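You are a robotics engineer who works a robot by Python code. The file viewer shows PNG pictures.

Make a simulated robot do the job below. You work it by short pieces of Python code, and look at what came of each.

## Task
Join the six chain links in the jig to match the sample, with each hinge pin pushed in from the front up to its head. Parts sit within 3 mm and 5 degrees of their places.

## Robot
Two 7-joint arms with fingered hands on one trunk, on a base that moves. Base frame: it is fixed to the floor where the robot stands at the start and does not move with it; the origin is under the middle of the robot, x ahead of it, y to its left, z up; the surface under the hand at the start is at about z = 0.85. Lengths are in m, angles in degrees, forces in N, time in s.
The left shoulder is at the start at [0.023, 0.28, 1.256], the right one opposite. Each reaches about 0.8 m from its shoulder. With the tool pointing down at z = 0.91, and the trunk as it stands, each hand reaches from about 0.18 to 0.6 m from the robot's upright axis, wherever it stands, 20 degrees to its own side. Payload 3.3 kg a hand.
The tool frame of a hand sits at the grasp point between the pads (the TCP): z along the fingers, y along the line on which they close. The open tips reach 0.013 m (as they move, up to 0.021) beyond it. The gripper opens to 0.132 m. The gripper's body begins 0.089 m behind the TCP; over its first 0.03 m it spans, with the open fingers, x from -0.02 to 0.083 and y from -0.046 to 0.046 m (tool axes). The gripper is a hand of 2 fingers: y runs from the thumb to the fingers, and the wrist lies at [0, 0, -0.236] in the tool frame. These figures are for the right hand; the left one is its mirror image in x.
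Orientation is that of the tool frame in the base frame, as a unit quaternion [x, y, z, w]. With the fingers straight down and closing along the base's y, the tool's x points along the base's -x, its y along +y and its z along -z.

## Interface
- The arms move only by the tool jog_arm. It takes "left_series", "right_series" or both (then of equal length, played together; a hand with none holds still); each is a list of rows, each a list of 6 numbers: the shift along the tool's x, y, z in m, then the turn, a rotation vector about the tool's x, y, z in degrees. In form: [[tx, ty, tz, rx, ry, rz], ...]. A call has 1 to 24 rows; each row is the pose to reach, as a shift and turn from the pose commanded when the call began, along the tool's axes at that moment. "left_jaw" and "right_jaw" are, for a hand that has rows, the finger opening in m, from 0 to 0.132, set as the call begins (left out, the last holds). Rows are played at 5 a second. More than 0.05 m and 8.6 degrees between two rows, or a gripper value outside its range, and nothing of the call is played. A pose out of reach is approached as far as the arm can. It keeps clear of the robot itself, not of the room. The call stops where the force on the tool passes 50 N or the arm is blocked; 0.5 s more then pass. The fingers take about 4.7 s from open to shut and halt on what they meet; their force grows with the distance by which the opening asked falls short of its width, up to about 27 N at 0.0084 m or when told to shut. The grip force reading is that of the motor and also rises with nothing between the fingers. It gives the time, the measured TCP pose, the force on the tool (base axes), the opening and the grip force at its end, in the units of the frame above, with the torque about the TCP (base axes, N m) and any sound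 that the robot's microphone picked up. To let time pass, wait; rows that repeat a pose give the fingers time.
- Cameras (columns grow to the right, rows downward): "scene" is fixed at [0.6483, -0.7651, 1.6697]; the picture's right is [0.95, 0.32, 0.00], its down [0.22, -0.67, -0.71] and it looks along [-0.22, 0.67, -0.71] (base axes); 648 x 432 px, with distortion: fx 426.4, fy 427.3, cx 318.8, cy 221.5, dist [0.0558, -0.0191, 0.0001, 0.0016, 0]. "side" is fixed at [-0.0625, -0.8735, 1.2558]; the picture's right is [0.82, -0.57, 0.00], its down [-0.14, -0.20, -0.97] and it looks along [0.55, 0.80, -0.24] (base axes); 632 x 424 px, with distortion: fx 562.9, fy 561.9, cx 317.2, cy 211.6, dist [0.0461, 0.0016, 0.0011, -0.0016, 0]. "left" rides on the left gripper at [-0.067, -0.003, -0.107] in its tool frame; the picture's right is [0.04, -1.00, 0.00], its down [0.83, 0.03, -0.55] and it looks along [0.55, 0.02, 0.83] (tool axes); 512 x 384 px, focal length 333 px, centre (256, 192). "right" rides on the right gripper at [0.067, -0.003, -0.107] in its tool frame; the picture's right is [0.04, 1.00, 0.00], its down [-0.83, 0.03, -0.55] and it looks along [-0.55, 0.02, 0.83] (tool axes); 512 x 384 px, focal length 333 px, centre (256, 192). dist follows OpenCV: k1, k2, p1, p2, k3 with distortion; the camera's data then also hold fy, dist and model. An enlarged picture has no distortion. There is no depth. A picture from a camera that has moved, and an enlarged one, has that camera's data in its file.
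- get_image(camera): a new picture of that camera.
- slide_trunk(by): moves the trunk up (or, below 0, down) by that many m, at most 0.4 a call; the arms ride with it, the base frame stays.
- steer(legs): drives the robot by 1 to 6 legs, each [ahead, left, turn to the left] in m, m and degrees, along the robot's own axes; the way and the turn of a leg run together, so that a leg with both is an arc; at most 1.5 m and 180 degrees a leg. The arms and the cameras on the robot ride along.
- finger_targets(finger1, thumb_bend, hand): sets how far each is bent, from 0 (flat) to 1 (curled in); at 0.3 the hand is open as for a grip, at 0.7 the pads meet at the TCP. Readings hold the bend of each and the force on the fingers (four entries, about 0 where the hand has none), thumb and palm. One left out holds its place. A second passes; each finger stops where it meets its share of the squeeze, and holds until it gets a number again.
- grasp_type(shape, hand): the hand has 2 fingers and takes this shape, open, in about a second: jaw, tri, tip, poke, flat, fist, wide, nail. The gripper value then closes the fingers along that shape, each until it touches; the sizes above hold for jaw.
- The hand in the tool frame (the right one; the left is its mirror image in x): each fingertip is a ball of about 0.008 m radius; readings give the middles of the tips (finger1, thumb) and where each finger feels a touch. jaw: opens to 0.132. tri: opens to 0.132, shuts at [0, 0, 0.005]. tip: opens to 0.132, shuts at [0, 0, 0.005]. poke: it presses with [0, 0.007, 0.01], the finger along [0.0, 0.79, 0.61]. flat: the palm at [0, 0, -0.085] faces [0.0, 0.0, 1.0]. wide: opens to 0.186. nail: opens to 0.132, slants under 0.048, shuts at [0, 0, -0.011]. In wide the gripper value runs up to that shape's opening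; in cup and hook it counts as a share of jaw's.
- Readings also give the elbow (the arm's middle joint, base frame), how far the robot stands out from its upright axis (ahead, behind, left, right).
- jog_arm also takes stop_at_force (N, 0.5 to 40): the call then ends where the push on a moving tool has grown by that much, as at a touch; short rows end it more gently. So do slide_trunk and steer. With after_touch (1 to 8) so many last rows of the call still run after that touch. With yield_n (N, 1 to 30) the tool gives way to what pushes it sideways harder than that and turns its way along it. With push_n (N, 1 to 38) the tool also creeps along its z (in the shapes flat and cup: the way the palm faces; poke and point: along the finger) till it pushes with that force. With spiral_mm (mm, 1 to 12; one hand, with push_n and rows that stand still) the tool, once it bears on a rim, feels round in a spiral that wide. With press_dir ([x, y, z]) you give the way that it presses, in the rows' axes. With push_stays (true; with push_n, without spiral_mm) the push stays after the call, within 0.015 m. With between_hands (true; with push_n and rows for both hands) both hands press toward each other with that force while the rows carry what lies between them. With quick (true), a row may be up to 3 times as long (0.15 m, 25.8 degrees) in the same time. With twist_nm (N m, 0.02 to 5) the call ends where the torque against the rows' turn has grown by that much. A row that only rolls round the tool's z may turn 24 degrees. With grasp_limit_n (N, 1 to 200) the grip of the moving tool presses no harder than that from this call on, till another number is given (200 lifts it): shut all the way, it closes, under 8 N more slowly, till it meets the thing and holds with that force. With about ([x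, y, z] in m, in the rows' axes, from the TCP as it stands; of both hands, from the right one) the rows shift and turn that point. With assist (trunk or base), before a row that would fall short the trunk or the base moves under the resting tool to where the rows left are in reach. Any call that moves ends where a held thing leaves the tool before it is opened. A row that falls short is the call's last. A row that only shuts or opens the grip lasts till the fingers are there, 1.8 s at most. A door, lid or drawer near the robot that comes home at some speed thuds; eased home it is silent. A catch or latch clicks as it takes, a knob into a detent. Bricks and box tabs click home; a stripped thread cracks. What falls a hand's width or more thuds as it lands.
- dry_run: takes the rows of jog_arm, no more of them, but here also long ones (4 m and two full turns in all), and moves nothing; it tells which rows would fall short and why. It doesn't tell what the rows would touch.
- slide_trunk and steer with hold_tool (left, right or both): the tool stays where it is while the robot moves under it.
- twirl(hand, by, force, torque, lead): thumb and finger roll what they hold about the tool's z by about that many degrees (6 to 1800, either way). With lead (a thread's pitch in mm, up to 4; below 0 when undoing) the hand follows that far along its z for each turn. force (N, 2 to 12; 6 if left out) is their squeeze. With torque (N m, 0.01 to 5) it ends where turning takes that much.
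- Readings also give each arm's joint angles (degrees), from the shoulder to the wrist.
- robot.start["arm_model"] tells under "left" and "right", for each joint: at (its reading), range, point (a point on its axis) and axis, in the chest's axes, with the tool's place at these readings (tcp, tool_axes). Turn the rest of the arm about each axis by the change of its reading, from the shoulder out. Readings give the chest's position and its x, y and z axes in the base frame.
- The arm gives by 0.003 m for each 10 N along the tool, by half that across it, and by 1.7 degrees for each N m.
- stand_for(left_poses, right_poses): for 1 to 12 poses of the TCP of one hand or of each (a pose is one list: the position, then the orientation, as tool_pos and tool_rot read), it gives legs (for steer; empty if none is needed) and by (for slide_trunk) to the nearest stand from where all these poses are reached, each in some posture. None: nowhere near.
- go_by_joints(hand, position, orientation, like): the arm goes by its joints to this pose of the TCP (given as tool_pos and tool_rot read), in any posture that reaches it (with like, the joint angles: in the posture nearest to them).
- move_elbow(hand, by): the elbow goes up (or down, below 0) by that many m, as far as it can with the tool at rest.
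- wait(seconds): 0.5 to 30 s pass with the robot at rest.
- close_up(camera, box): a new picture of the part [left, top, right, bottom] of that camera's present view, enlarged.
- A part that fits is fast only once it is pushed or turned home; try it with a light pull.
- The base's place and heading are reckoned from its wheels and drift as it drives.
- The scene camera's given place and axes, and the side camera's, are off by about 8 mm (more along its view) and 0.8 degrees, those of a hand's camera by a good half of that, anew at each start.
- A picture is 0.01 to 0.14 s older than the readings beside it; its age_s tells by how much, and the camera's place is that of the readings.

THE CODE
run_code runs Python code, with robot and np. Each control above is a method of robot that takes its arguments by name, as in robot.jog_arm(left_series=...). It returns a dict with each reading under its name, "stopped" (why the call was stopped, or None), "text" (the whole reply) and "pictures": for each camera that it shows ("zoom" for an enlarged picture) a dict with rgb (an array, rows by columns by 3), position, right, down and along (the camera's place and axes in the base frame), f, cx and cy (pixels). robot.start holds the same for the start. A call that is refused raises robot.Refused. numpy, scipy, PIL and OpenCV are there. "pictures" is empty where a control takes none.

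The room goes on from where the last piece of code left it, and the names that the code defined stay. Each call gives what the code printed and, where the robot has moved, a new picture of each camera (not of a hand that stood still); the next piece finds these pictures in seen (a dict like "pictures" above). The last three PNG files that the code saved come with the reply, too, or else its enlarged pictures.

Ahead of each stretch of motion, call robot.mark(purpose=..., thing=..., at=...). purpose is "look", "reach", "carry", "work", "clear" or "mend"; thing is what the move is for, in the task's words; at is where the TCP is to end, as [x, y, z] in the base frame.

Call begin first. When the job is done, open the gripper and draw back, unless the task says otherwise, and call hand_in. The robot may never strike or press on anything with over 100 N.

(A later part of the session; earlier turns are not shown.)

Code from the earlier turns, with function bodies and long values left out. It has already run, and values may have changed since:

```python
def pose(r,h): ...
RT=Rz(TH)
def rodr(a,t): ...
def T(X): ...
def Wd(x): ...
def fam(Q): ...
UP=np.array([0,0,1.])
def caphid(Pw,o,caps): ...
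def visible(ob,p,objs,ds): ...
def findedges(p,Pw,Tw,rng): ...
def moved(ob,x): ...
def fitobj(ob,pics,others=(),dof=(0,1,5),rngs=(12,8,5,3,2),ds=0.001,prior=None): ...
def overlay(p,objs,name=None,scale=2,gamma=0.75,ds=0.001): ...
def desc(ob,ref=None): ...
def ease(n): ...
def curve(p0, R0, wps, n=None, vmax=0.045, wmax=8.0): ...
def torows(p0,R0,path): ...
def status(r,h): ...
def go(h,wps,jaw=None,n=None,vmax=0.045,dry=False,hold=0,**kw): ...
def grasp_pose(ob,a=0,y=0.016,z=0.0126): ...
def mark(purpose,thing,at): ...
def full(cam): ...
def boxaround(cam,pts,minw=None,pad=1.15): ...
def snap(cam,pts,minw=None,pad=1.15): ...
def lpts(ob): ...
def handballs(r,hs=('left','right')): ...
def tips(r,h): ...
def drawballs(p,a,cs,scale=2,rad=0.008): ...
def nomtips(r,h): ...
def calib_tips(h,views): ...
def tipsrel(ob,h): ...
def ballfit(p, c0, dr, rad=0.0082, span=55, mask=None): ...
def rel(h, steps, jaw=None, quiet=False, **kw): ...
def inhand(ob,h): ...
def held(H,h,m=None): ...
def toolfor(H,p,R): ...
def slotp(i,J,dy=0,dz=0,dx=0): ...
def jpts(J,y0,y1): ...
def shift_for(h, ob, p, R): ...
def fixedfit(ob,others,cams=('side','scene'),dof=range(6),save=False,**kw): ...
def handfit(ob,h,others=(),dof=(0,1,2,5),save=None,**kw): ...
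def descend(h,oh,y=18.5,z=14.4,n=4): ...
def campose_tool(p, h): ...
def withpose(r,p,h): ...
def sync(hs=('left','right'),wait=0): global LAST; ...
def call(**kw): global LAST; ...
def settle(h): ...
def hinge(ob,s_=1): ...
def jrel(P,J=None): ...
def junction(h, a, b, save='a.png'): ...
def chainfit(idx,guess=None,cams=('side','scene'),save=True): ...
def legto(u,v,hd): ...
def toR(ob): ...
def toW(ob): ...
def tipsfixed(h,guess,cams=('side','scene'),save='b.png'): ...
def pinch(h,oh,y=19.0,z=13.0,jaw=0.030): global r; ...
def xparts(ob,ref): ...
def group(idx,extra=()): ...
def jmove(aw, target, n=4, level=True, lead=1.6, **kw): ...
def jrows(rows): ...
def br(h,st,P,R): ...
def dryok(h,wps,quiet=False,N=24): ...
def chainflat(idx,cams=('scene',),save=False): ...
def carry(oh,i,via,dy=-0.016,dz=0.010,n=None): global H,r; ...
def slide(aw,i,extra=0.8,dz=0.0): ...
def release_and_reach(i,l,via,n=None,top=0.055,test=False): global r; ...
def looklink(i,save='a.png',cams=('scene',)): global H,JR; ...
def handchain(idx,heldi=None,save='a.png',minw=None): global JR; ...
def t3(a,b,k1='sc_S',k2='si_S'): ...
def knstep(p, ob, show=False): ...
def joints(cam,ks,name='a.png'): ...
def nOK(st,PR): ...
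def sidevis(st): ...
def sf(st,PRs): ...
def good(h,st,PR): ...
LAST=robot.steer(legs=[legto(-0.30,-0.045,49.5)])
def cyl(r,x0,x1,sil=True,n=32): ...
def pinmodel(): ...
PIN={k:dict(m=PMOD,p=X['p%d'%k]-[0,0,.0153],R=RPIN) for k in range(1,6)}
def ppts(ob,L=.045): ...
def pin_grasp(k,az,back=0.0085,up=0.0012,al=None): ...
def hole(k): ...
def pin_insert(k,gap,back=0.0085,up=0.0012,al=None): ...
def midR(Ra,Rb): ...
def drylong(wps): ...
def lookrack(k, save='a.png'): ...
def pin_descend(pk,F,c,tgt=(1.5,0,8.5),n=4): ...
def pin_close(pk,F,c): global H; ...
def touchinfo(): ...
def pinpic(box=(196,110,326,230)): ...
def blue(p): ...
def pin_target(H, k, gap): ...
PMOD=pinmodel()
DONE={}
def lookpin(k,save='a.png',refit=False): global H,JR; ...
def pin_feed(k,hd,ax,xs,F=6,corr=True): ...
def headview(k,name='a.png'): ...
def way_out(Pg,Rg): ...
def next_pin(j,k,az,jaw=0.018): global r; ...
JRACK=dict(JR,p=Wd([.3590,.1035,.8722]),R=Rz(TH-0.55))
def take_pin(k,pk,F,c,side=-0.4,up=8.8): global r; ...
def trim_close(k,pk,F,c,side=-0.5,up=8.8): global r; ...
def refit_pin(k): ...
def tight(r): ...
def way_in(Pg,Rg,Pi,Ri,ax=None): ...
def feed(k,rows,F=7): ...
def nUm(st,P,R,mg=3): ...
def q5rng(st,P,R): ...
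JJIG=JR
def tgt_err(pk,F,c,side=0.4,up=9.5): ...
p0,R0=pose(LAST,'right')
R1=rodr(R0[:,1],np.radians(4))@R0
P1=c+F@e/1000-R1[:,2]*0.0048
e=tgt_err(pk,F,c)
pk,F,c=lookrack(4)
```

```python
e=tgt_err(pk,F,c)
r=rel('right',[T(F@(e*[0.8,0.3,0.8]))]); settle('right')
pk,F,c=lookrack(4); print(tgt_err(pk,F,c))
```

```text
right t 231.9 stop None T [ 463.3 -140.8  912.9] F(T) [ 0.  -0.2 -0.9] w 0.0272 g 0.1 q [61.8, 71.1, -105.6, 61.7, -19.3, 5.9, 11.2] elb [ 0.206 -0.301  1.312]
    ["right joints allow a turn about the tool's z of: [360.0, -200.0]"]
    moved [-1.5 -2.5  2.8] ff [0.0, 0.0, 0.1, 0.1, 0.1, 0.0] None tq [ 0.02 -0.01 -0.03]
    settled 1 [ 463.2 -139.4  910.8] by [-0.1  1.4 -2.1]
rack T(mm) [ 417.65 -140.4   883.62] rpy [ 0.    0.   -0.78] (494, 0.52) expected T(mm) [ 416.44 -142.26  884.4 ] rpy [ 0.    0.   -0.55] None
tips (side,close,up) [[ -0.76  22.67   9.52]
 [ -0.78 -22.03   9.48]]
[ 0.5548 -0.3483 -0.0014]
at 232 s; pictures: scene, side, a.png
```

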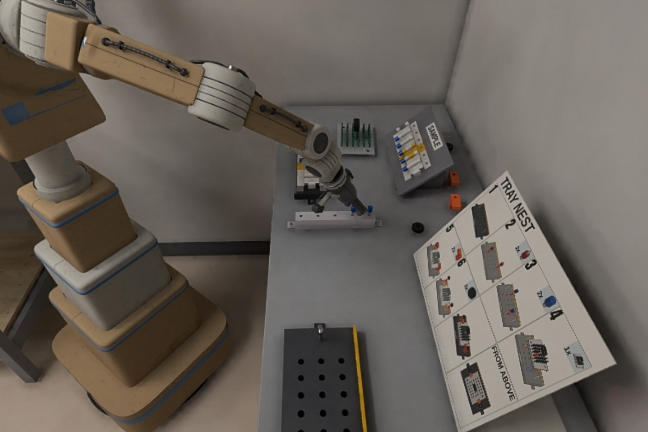

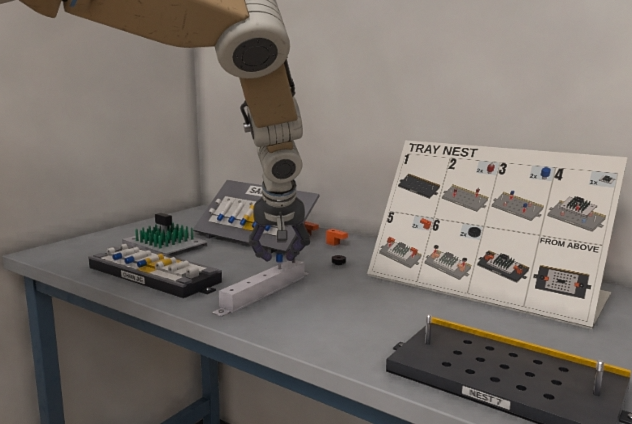

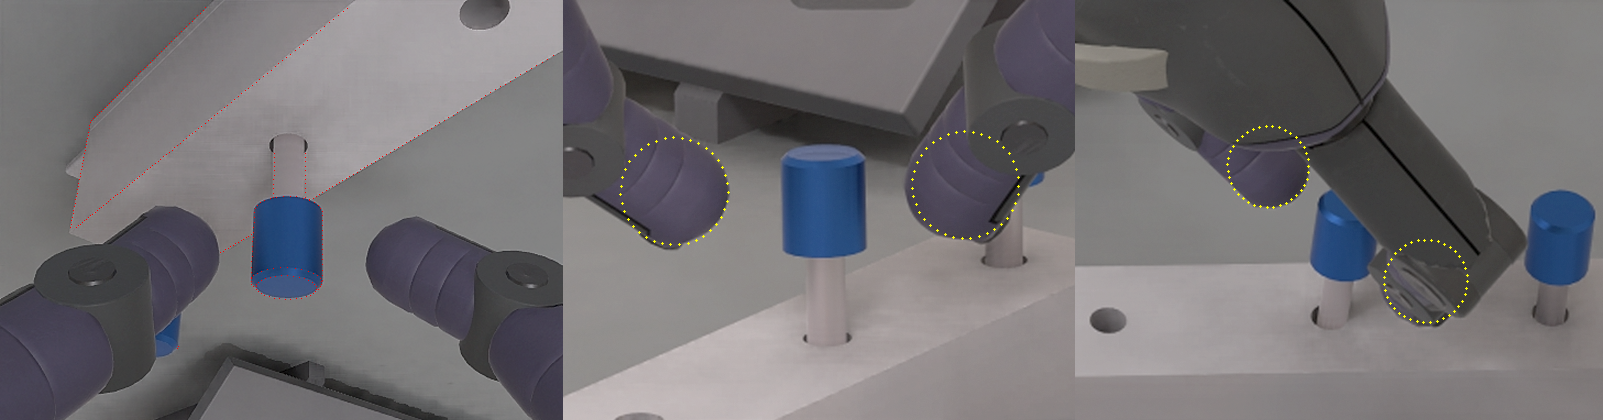

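```python
mark('reach','hinge pin',pose(LAST,'right')[0])
r=rel('right',[[0,0,0]]*5,jaw=0.006); settle('right'); touchinfo()
refit_pin(4)
pk,F,c=lookrack(4)
H=inhand(pk,'right'); print((H[0]*1000).round(1),H[1][:,0].round(3),np.degrees(np.arccos(H[1][2,0])))
```

```text
right t 234.0 stop None T [ 463.3 -140.7  912.9] F(T) [-0.2  0.7 -0.1] w 0.0107 g 15.2 q [61.8, 71.0, -105.6, 61.6, -19.3, 6.0, 11.2] elb [ 0.205 -0.299  1.305]
    ["right joints allow a turn about the tool's z of: [360.0, -200.0]"]
    moved [ 0.1 -1.3  2.1] ff [13.3, 0.1, 0.0, 0.0, 13.2, 0.0] [[0.0006, 0.0057, 0.0041], [-0.0003, -0.007, 0.0046]] tq [-0.01  0.06  0.01]
    settled 1 [ 463.3 -139.3  910.8] by [-0.   1.4 -2.1]
tips [[0.0003, 0.0111, 0.0041], [0.0007, -0.0134, 0.0041]] touch-ball (x,z) [-0.4  0.2] side -0.43
pin [ 461.6365 -134.9706  897.7753] [-4.9516 -5.3665] (224, 0.46) T(mm) [ 417.77 -140.76  883.6 ] rpy [ 0.    0.   -0.61] (535, 0.26)
rack T(mm) [ 417.34 -141.14  884.07] rpy [ 0.    0.   -0.52] (363, 0.45) expected T(mm) [ 416.44 -142.26  884.4 ] rpy [ 0.    0.   -0.55] None
tips (side,close,up) [[ -1.39  12.9    9.  ]
 [ -1.41 -11.6    8.97]]
[ 5.5 -0.6 12.1] [ 0.581 -0.018  0.814] 35.512437243326005
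at 234 s; pictures: scene, right, side, a.png
```

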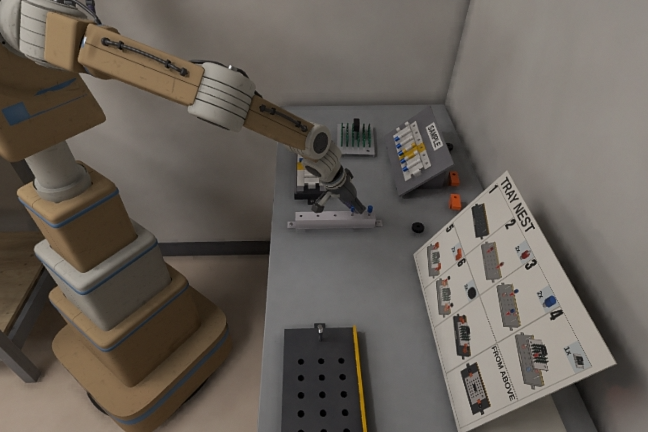

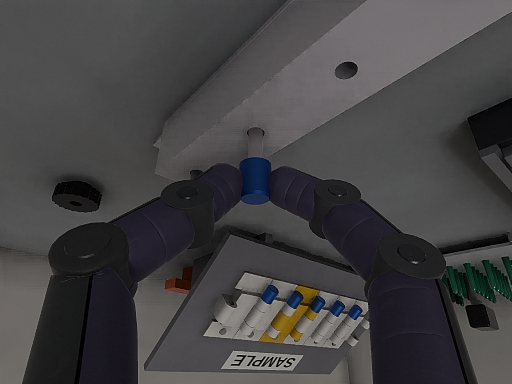

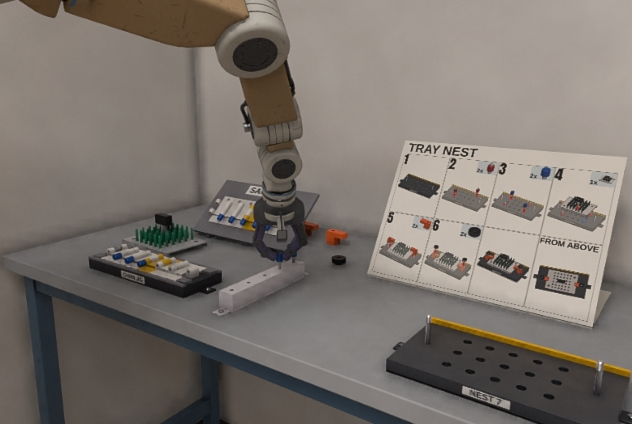

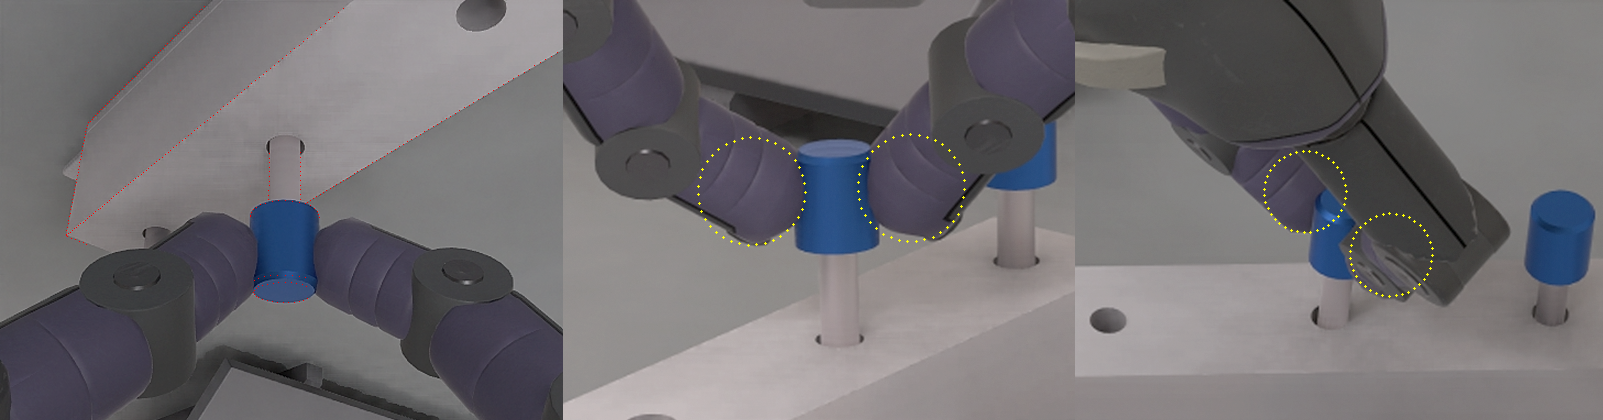

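```python
def setaxis(ob,au,av):
    a=Wd([np.radians(au),np.radians(av),-1]); a/=np.linalg.norm(a); b=np.cross(ob['R'][:,0],a); s_=np.linalg.norm(b)
    return dict(ob,R=rodr(b/s_,np.arcsin(s_))@ob['R'])
pk=setaxis(pk,-2.6,-2.8)
H=inhand(pk,'right'); print((H[0]*1000).round(1),H[1][:,0].round(3),np.degrees(np.arccos(H[1][2,0])))
PIN4_keep=PIN.pop(4)
JR=JJIG
Pi,Ri=pin_target(H,4,.053); p0,R0=pose(LAST,'right')
w=way_in(p0,R0,Pi,Ri,(pk['R'][:,0]-UP)/2)
assert dryok('right',w+[pin_target(H,4,-.012)])
mark('carry','hinge pin',Pi)
r=go('right',w); settle('right'); touchinfo()
g,hd,ax=lookpin(4)
```

```text
[ 5.5 -0.6 12.1] [ 0.53  -0.01   0.848] 32.02468270067749
31 every row is in reach
right t 241.3 stop None T [276.1  61.  884. ] F(T) [ 0.5 -0.2 -0.4] w 0.0104 g 14.4 q [64.0, 3.4, -136.2, 61.1, -77.0, -51.1, -41.0] elb [ 0.092 -0.013  1.228]
    ["right joints allow a turn about the tool's z of: [360.0, -130.0]"]
    err mm [ 1.7 -1.9 -2.2] deg [-0.26  0.01 -0.  ]
    settled 1 [275.3  60.6 885.6] by [-0.8 -0.4  1.6]
tips [[0.0003, 0.0111, 0.0041], [0.0007, -0.0134, 0.0041]] touch-ball (x,z) [-0.6 -0.6] side -0.19
jig T(mm) [362.32 103.78 872.18] rpy [ 0.13  0.55 -0.37] (3080, 0.52)
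head [-52.42  -4.04  -0.96] tip [-8.42 -3.99 -0.96] yaw,pitch [0.07 0.01] (685, 0.25) ball z [10.8 11.1] alpha 31.5 inhand [ 5.1 -0.7 12.5]
at 241 s; pictures: scene, right, side, a.png
```

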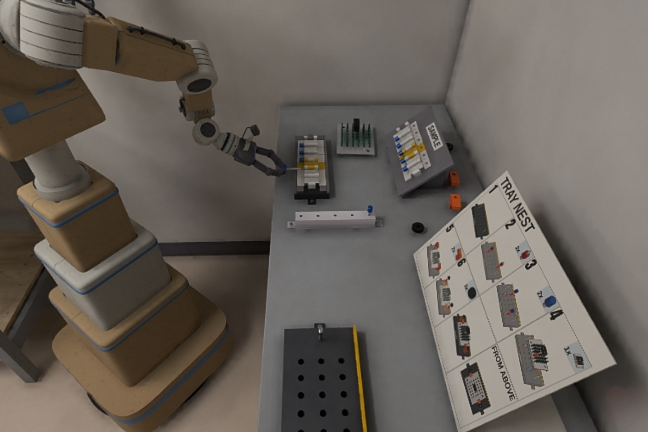

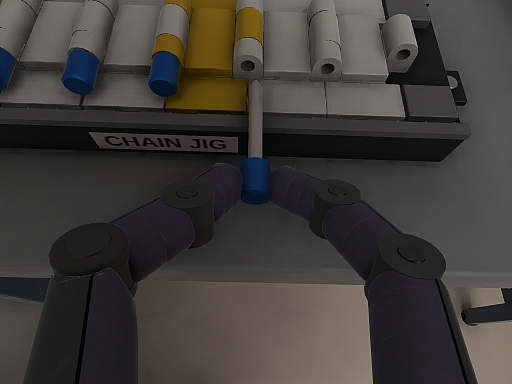

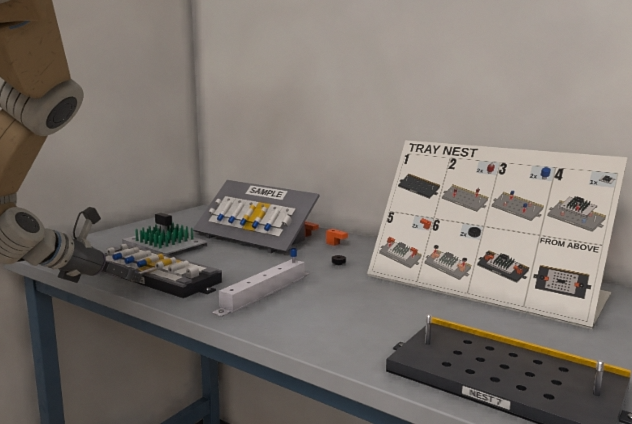

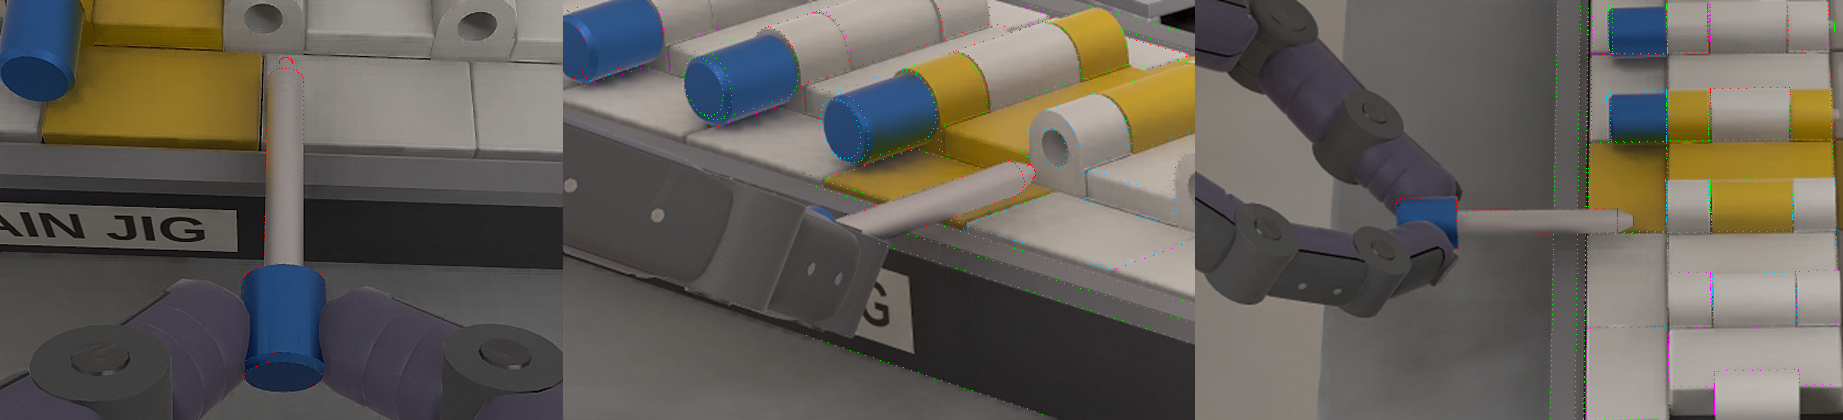

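```python
mark('work','hinge pin',pin_target(H,4,0)[0])
r=feed(4,[[1.5,2.6,1.0],[4.5,3.7,1.4]],F=6)
g,hd,ax=lookpin(4)
```

```text
right t 242.2 stop None T [278.3  64.3 887.1] F(T) [ 0.3 -0.3 -1.1] w 0.0104 g 14.3 q [63.6, 5.1, -132.6, 60.4, -76.4, -53.8, -44.9] elb [ 0.098 -0.017  1.228]
    ["right joints allow a turn about the tool's z of: [360.0, -130.0]"]
    moved [3.1 3.7 1.5] ff [12.4, 0.1, 0.1, 0.0, 12.6, 0.0] [[-0.0005, 0.0044, 0.0044], [-0.0001, -0.0071, 0.0044]] tq [ 0.01 -0.01  0.01]
    settled 1 [280.1  64.  886.2] by [ 1.8 -0.3 -0.9]
tips [[0.0003, 0.0111, 0.0041], [0.0007, -0.0134, 0.0041]] touch-ball (x,z) [-0.8  0.3] side -0.84
jig T(mm) [363.05 103.74 871.15] rpy [-0.42  0.25 -0.74] (3056, 0.67)
head [-48.31  -1.12   1.21] tip [-4.31 -0.64  0.88] yaw,pitch [ 0.64 -0.42] (744, 0.38) ball z [12.4 12.8] alpha 31.5 inhand [ 5.5 -0.7 12. ]
at 242 s; pictures: scene, right, side, a.png
```

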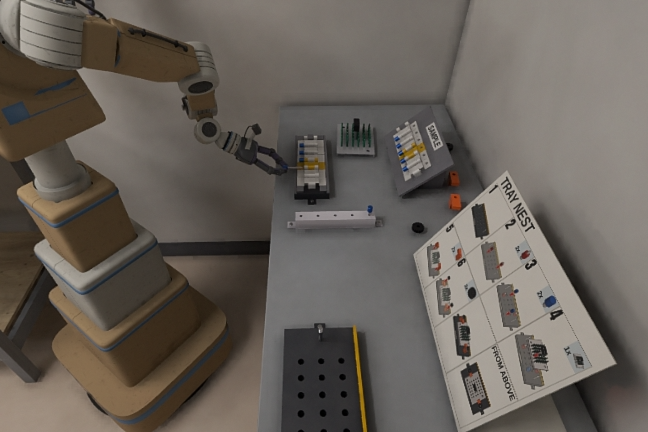

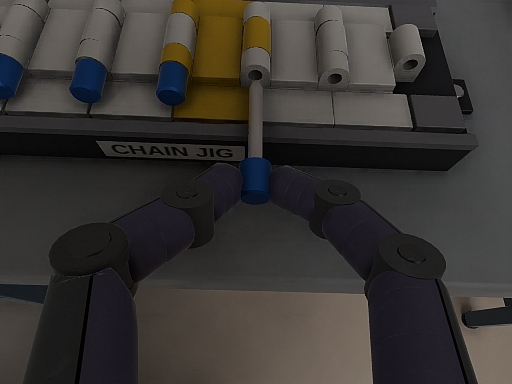

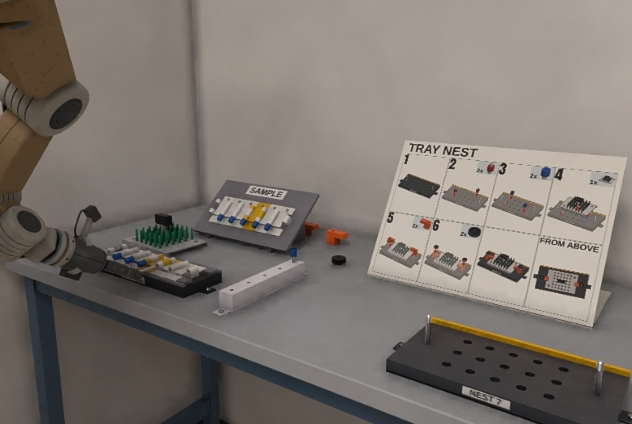

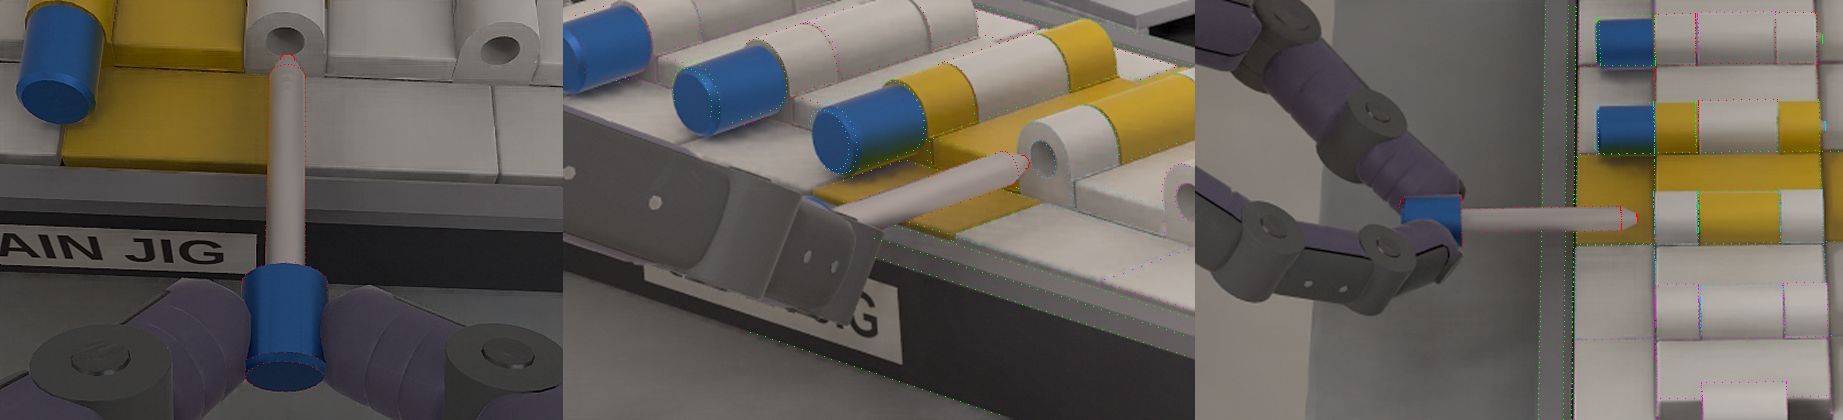

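```python
r=feed(4,[[3,.3,-.2],[7,.4,-.2],[11,.5,0],[15,.5,.4],[19,.6,.9],[24,.6,1.1],[29,.6,1.1],[34,.6,1.1],[39,.6,.9],[43,.6,.7],[46,.6,.6],[49,.6,.5],[51,.6,.5],[53,.6,.5]],F=9)
g,hd,ax=lookpin(4)
headview(4,'b.png')
```

```text
right t 245.5 stop None T [329.4  65.2 888.9] F(T) [-7.7 -0.9  0.2] w 0.0106 g 15.2 q [63.5, 14.5, -124.2, 58.1, -61.6, -59.0, -67.5] elb [ 0.132 -0.048  1.232]
    ["right joints allow a turn about the tool's z of: [360.0, -120.0]"]
    moved [49.3  1.3  2.7] ff [17.1, 0.0, 0.0, 0.0, 14.7, 0.0] [[-0.0013, 0.0061, 0.0063], [0.0006, -0.0075, 0.0042]] tq [-0.    0.04  0.  ]
    settled 1 [329.1  64.4 888.6] by [-0.4 -0.9 -0.3]
tips [[0.0006, 0.0105, 0.004], [0.0007, -0.0134, 0.0041]] touch-ball (x,z) [-1.   1.2] side -1.48
jig T(mm) [361.42 103.44 872.75] rpy [ 0.29 -0.   -0.47] (2093, 0.54)
head [ 1.22 -0.27  2.92] tip [45.16 -2.61  3.1 ] yaw,pitch [-3.06  0.24] (239, 0.48) ball z [14.5 14.3] alpha 32.6 inhand [ 5.  -0.4 11.1]
at 245 s; pictures: scene, right, side, a.png, b.png
```

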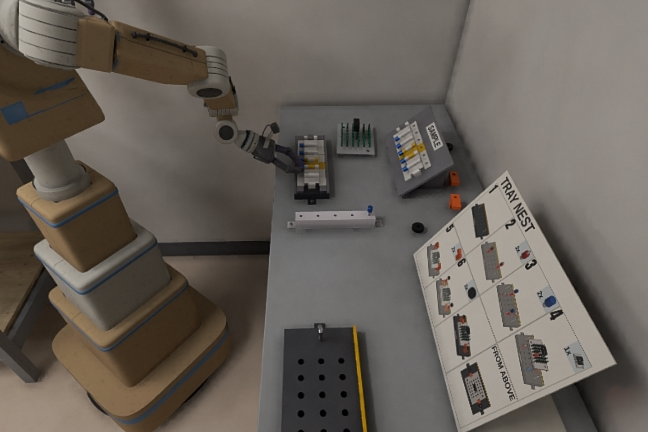

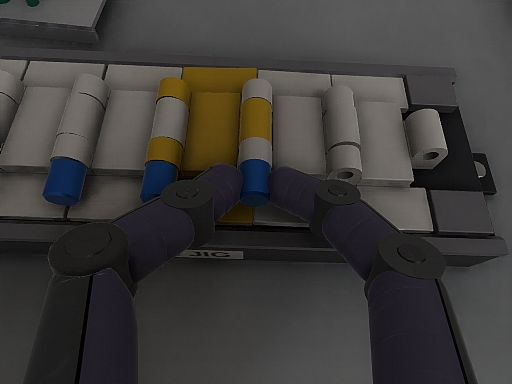

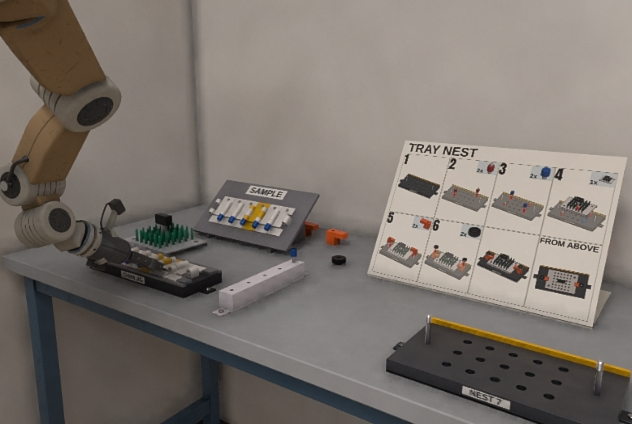

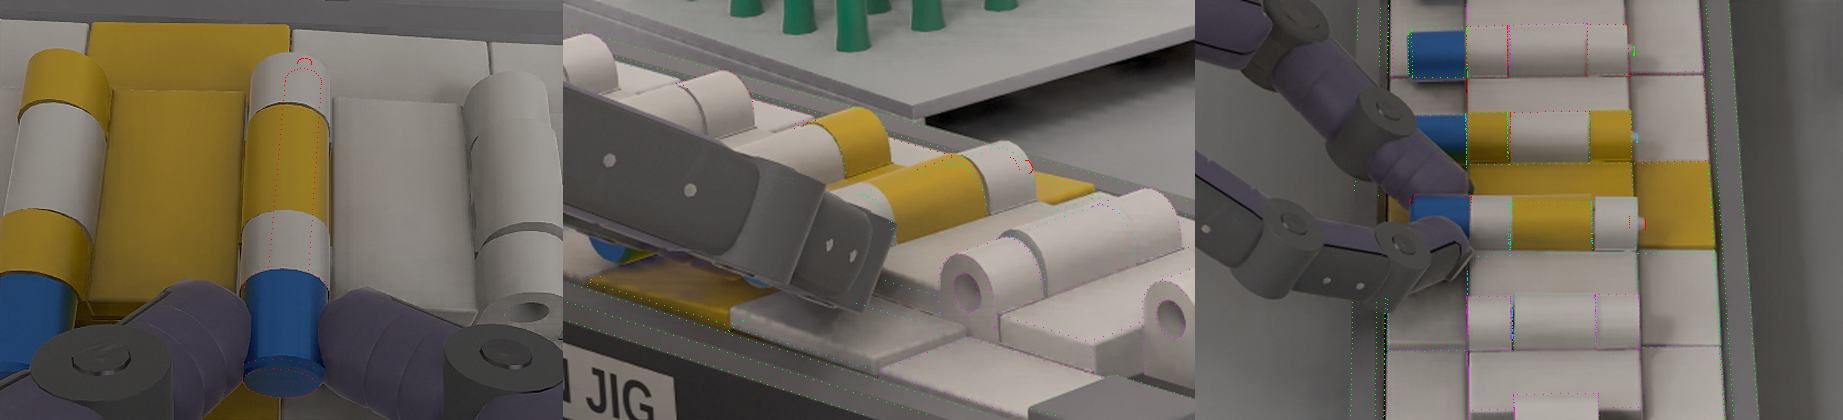

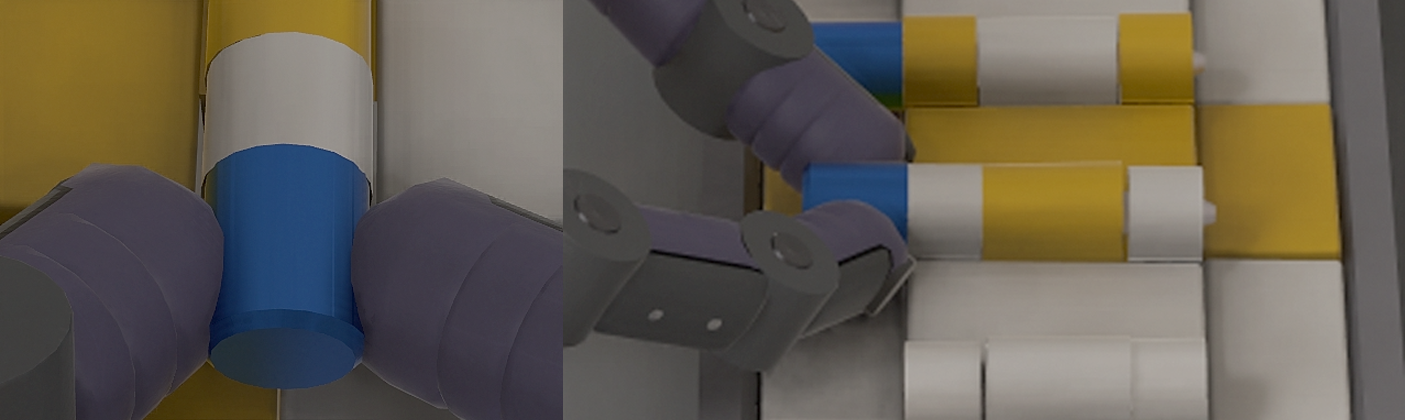

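```python
JJIG=JR; JR=JRACK
def next_pin(j,k,az,jaw=0.018,rows=[[0,0,0],[0,0,0],[0,0,0],[-1.5,0,0.5]]):
    global r
    Pg,Rg=pin_grasp(k,az,back=.0095,up=-.002); w=way_out(Pg,Rg)
    assert dryok('right',w+[(Pg,Rg)])
    mark('clear','hinge pin',w[0][0])
    r=rel('right',jrows(rows),jaw=jaw)
    assert LAST['right_grip_width']>0.015 and max(LAST['right_finger forces'])<3
    DONE[j]=dict(m=PMOD,p=hole(j),R=RT.copy())
    mark('reach','hinge pin',Pg)
    p0,R0=pose(LAST,'right'); path=curve(p0,R0,w); cut=max(5,len(path)-24)
    r=call(right_series=torows(p0,R0,path[:cut])); assert not r['stopped']
    r=call(right_series=torows(*path[cut-1],path[cut:]),right_jaw=0.025); status(r,'right'); settle('right')
    return lookrack(k)
pk,F,c=next_pin(4,5,-140,rows=[[-1.5,0,-1],[-2.3,0,-1.3],[-2.8,0,-1.3],[-4,0,0]])
chainflat([1,2,3],cams=('side',)); chainflat([4,5,6],cams=('side',),save=True)
```

```text
29 every row is in reach
right t 246.7 stop None T [328.9  65.5 887.5] F(T) [-0.3  0.1  0.4] w 0.0191 g 0.2 q [63.3, 14.4, -124.1, 58.1, -61.9, -59.4, -67.1] elb [ 0.131 -0.048  1.233]
    ["right joints allow a turn about the tool's z of: [360.0, -120.0]"]
    moved [-0.2  1.1 -1.1] ff [0.0, 0.0, 0.0, 0.0, 0.0, 0.1] None tq [-0.04 -0.   -0.02]
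right t 253.9 stop None T [ 507.5 -143.8  930.4] F(T) [0.1 0.4 0.2] w 0.0252 g 0.0 q [57.6, 67.8, -96.5, 48.5, -20.4, 13.3, 4.7] elb [ 0.206 -0.29   1.3  ]
    ["right joints allow a turn about the tool's z of: [360.0, -200.0]"]
    settled 1 [ 506.5 -142.9  929.8] by [-1.   0.9 -0.6]
rack T(mm) [ 418.6  -139.52  884.3 ] rpy [ 0.    0.   -0.92] (475, 0.29) expected T(mm) [ 416.44 -142.26  884.4 ] rpy [ 0.    0.   -0.55] None
tips (side,close,up) [[  0.72  19.99  27.99]
 [  0.76 -21.11  28.06]]
1 rel(mm) [ 0.53 96.   -0.15] rpy [0.   0.   0.36] (333, 0.42)
2 rel(mm) [ 0.6  57.18 -0.15] rpy [0.   0.   0.95] (277, 0.42)
3 rel(mm) [ 0.71 18.81 -0.15] rpy [0.   0.   0.22] (291, 0.37)
4 rel(mm) [  0.49 -19.22  -0.15] rpy [0.  0.  0.3] (317, 0.51)
5 rel(mm) [  0.48 -57.4   -0.15] rpy [0.   0.   0.31] (292, 0.42)
6 rel(mm) [  0.39 -95.23  -0.15] rpy [0.   0.   0.11] (352, 0.43)
at 254 s; pictures: scene, right, side, a.png, f.png
```

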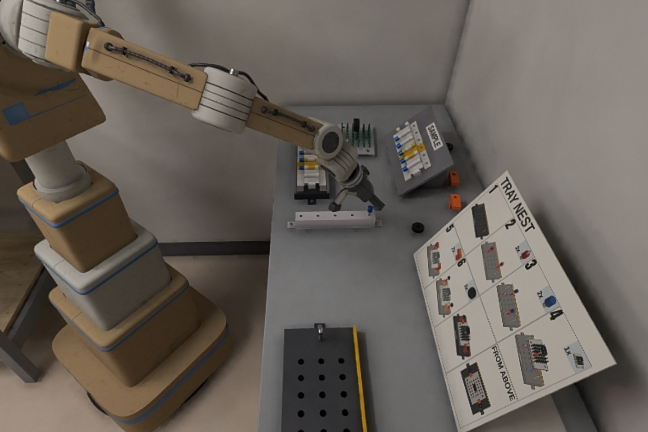

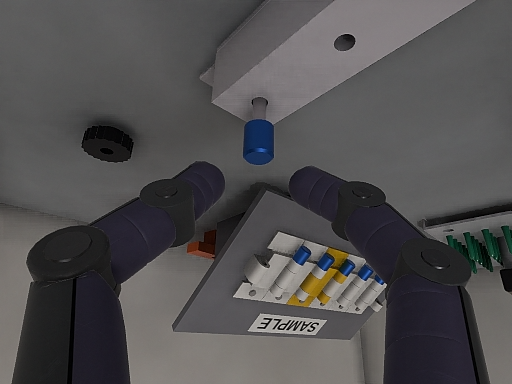

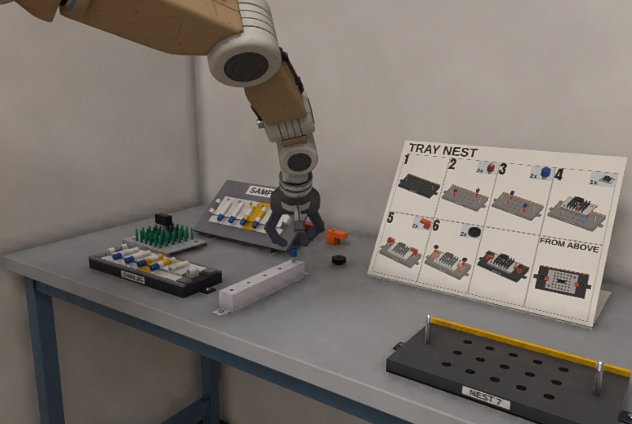

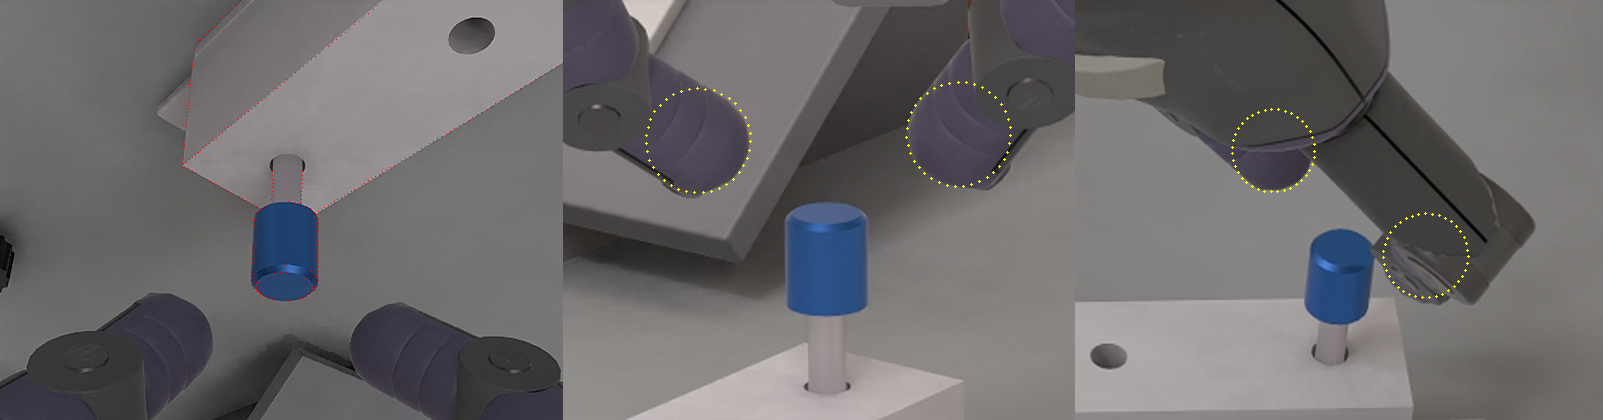

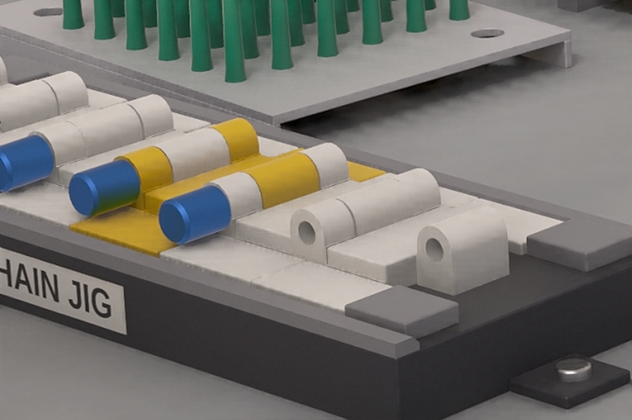

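```python
for j in DONE: DONE[j]=dict(m=PMOD,p=hole(j),R=RT.copy())
pin_descend(pk,F,c,tgt=(0.4,0,8.8))
pk,F,c=lookrack(5); print(tgt_err(pk,F,c))
```

```text
right t 255.2 stop None T [ 505.8 -143.8  912. ] F(T) [ 0.9 -0.5  0. ] w 0.0252 g 0.0 q [54.5, 64.8, -96.1, 44.0, -17.8, 14.9, 5.3] elb [ 0.202 -0.278  1.285]
    ["right joints allow a turn about the tool's z of: [360.0, -210.0]"]
    moved [ -0.7  -0.8 -17.8] ff [0.0, 0.1, 0.0, 0.1, 0.1, 0.0] None tq [-0.03 -0.02 -0.01]
    settled 1 [ 503.  -143.3  911.4] by [-2.8  0.4 -0.6]
rack T(mm) [ 416.05 -141.38  883.62] rpy [ 0.    0.   -0.82] (452, 0.32) expected T(mm) [ 416.44 -142.26  884.4 ] rpy [ 0.    0.   -0.55] None
tips (side,close,up) [[  0.66  21.62  10.33]
 [  0.68 -19.48  10.36]]
[-0.1733 -1.0941 -0.8422]
at 255 s; pictures: scene, right, side, a.png
```

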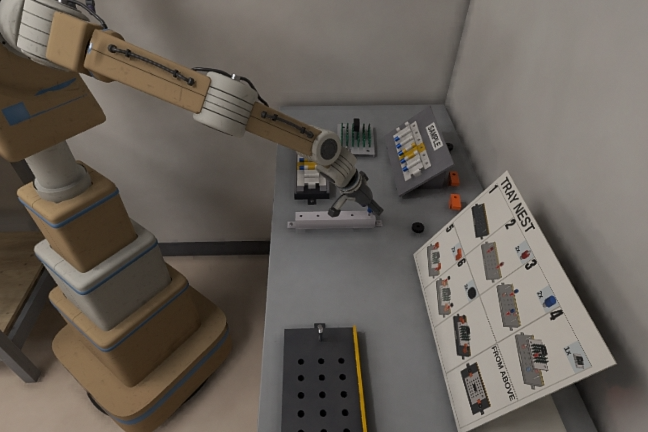

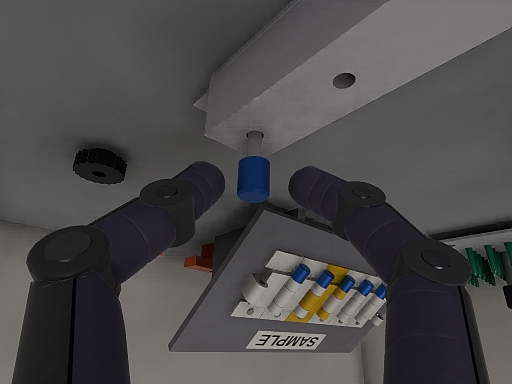

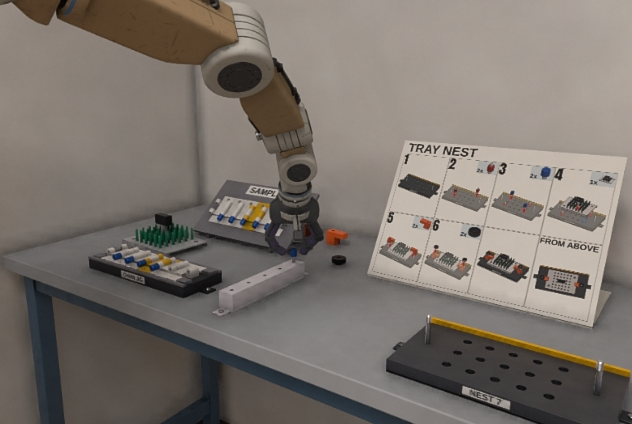

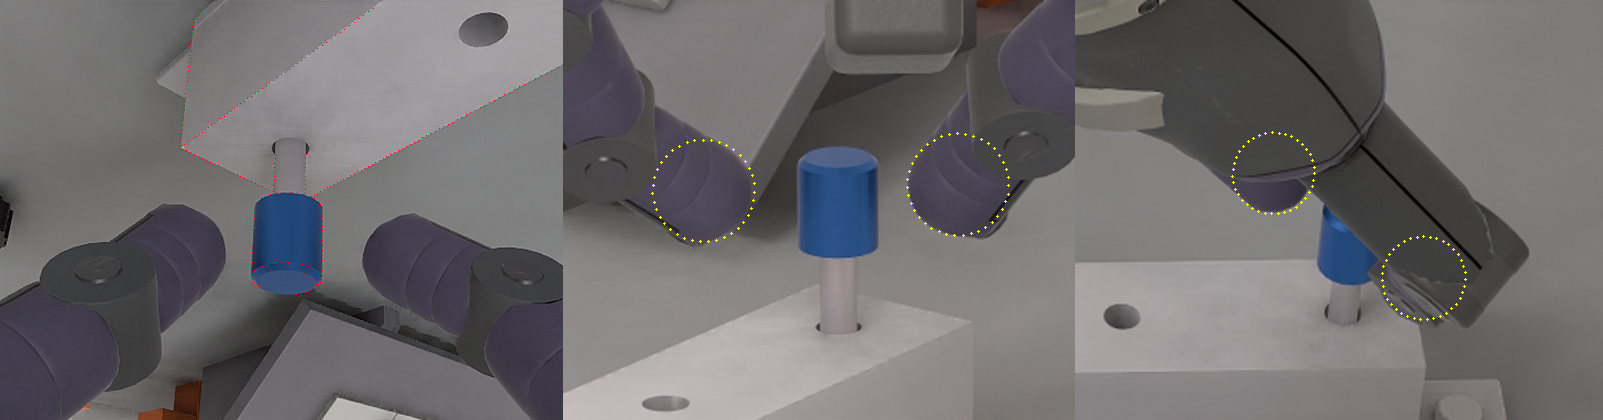

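```python
r=rel('right',[[0,0,0]]*5,jaw=0.006); settle('right'); touchinfo()
refit_pin(5)
pk,F,c=lookrack(5)
H=inhand(pk,'right'); print((H[0]*1000).round(1),H[1][:,0].round(3),np.degrees(np.arccos(H[1][2,0])))
```

```text
right t 256.9 stop None T [ 505.9 -143.5  911.6] F(T) [-0.6 -0.2 -0.3] w 0.0107 g 15.8 q [54.5, 64.7, -96.1, 43.9, -17.8, 14.9, 5.3] elb [ 0.203 -0.278  1.284]
    ["right joints allow a turn about the tool's z of: [360.0, -210.0]"]
    moved [ 2.9 -0.1  0.2] ff [13.8, 0.0, 0.1, 0.1, 13.8, 0.1] [[0.0006, 0.0075, 0.0038], [-0.0003, -0.0061, 0.0048]] tq [-0.01  0.03  0.01]
    settled 1 [ 503.2 -143.1  911. ] by [-2.7  0.3 -0.6]
tips [[0.0003, 0.0122, 0.0041], [0.0007, -0.0121, 0.004]] touch-ball (x,z) [-0.4  0.2] side -0.43
pin [ 505.3058 -134.8055  897.6969] [ 1.5804 -0.6713] (247, 0.52) T(mm) [ 415.56 -142.08  883.93] rpy [ 0.    0.   -0.55] (434, 0.24)
rack T(mm) [ 415.4  -141.99  884.04] rpy [ 0.    0.   -0.67] (373, 0.25) expected T(mm) [ 416.44 -142.26  884.4 ] rpy [ 0.    0.   -0.55] None
tips (side,close,up) [[  1.31  11.97   9.47]
 [  1.33 -12.33   9.5 ]]
[ 3.9  0.2 13.5] [ 0.519 -0.025  0.854] 31.327628846644753
at 257 s; pictures: scene, right, side, a.png
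```

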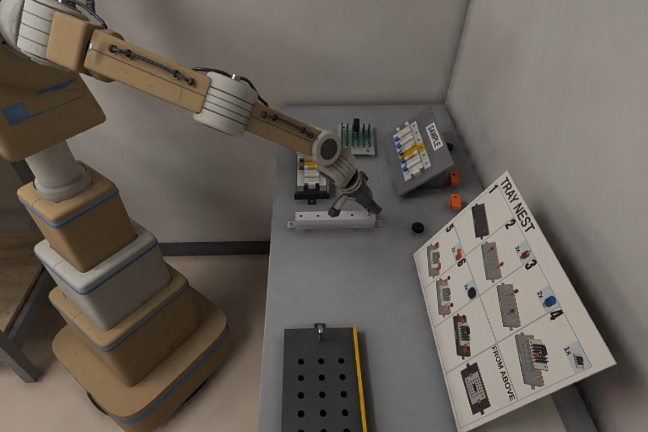

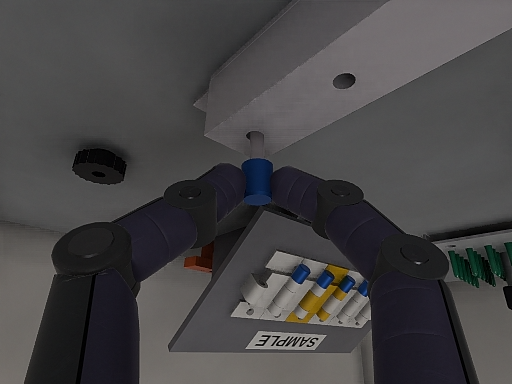

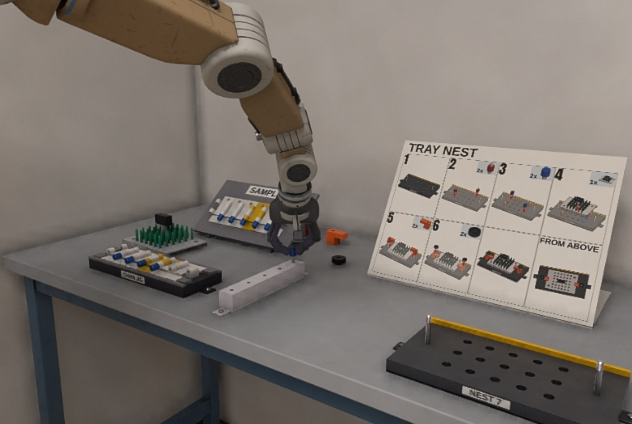

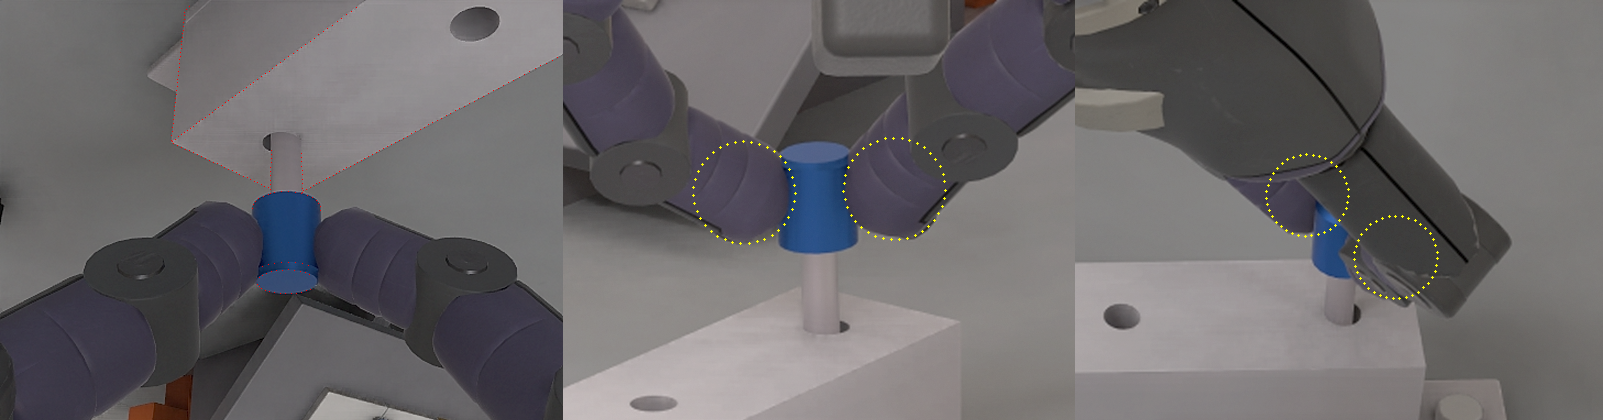

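```python
PIN5_keep=PIN[5]
JR=JJIG
H=(H[0]+np.array([0.4,0,-0.6])/1000,H[1])
Pi,Ri=pin_target(H,5,.053); Pi=Pi+Wd([0,.0015,.0005]); p0,R0=pose(LAST,'right')
w=way_in(p0,R0,Pi,Ri,pk['R'][:,0]+Wd([0,0.02,0]))
assert dryok('right',w+[pin_target(H,5,-.012)])
del PIN[5]
mark('carry','hinge pin',Pi)
r=go('right',w); settle('right'); touchinfo()
g,hd,ax=lookpin(5)
```

```text
31 every row is in reach
right t 264.3 stop None T [276.1  29.5 888. ] F(T) [-0.4  0.8  0.6] w 0.0107 g 15.2 q [66.0, 2.3, -145.6, 68.3, -79.5, -46.1, -27.6] elb [ 0.093 -0.008  1.237]
    ["right joints allow a turn about the tool's z of: [360.0, -140.0]"]
    err mm [ 2.5 -0.6  0.8] deg [ 0.26  0.33 -0.09]
    settled 1 [275.8  29.  888.9] by [-0.4 -0.5  0.9]
tips [[0.0003, 0.0122, 0.0041], [0.0007, -0.0121, 0.004]] touch-ball (x,z) [-0.2  0.1] side -0.21
jig T(mm) [361.13 102.98 872.6 ] rpy [ 0.42  0.02 -0.45] (3178, 0.65)
head [-50.83   1.16   2.53] tip [-6.83  0.77  2.15] yaw,pitch [-0.52 -0.5 ] (615, 0.45) ball z [14.9 15.2] alpha 31.1 inhand [ 4.5  0.2 12.6]
at 264 s; pictures: scene, right, side, a.png
```

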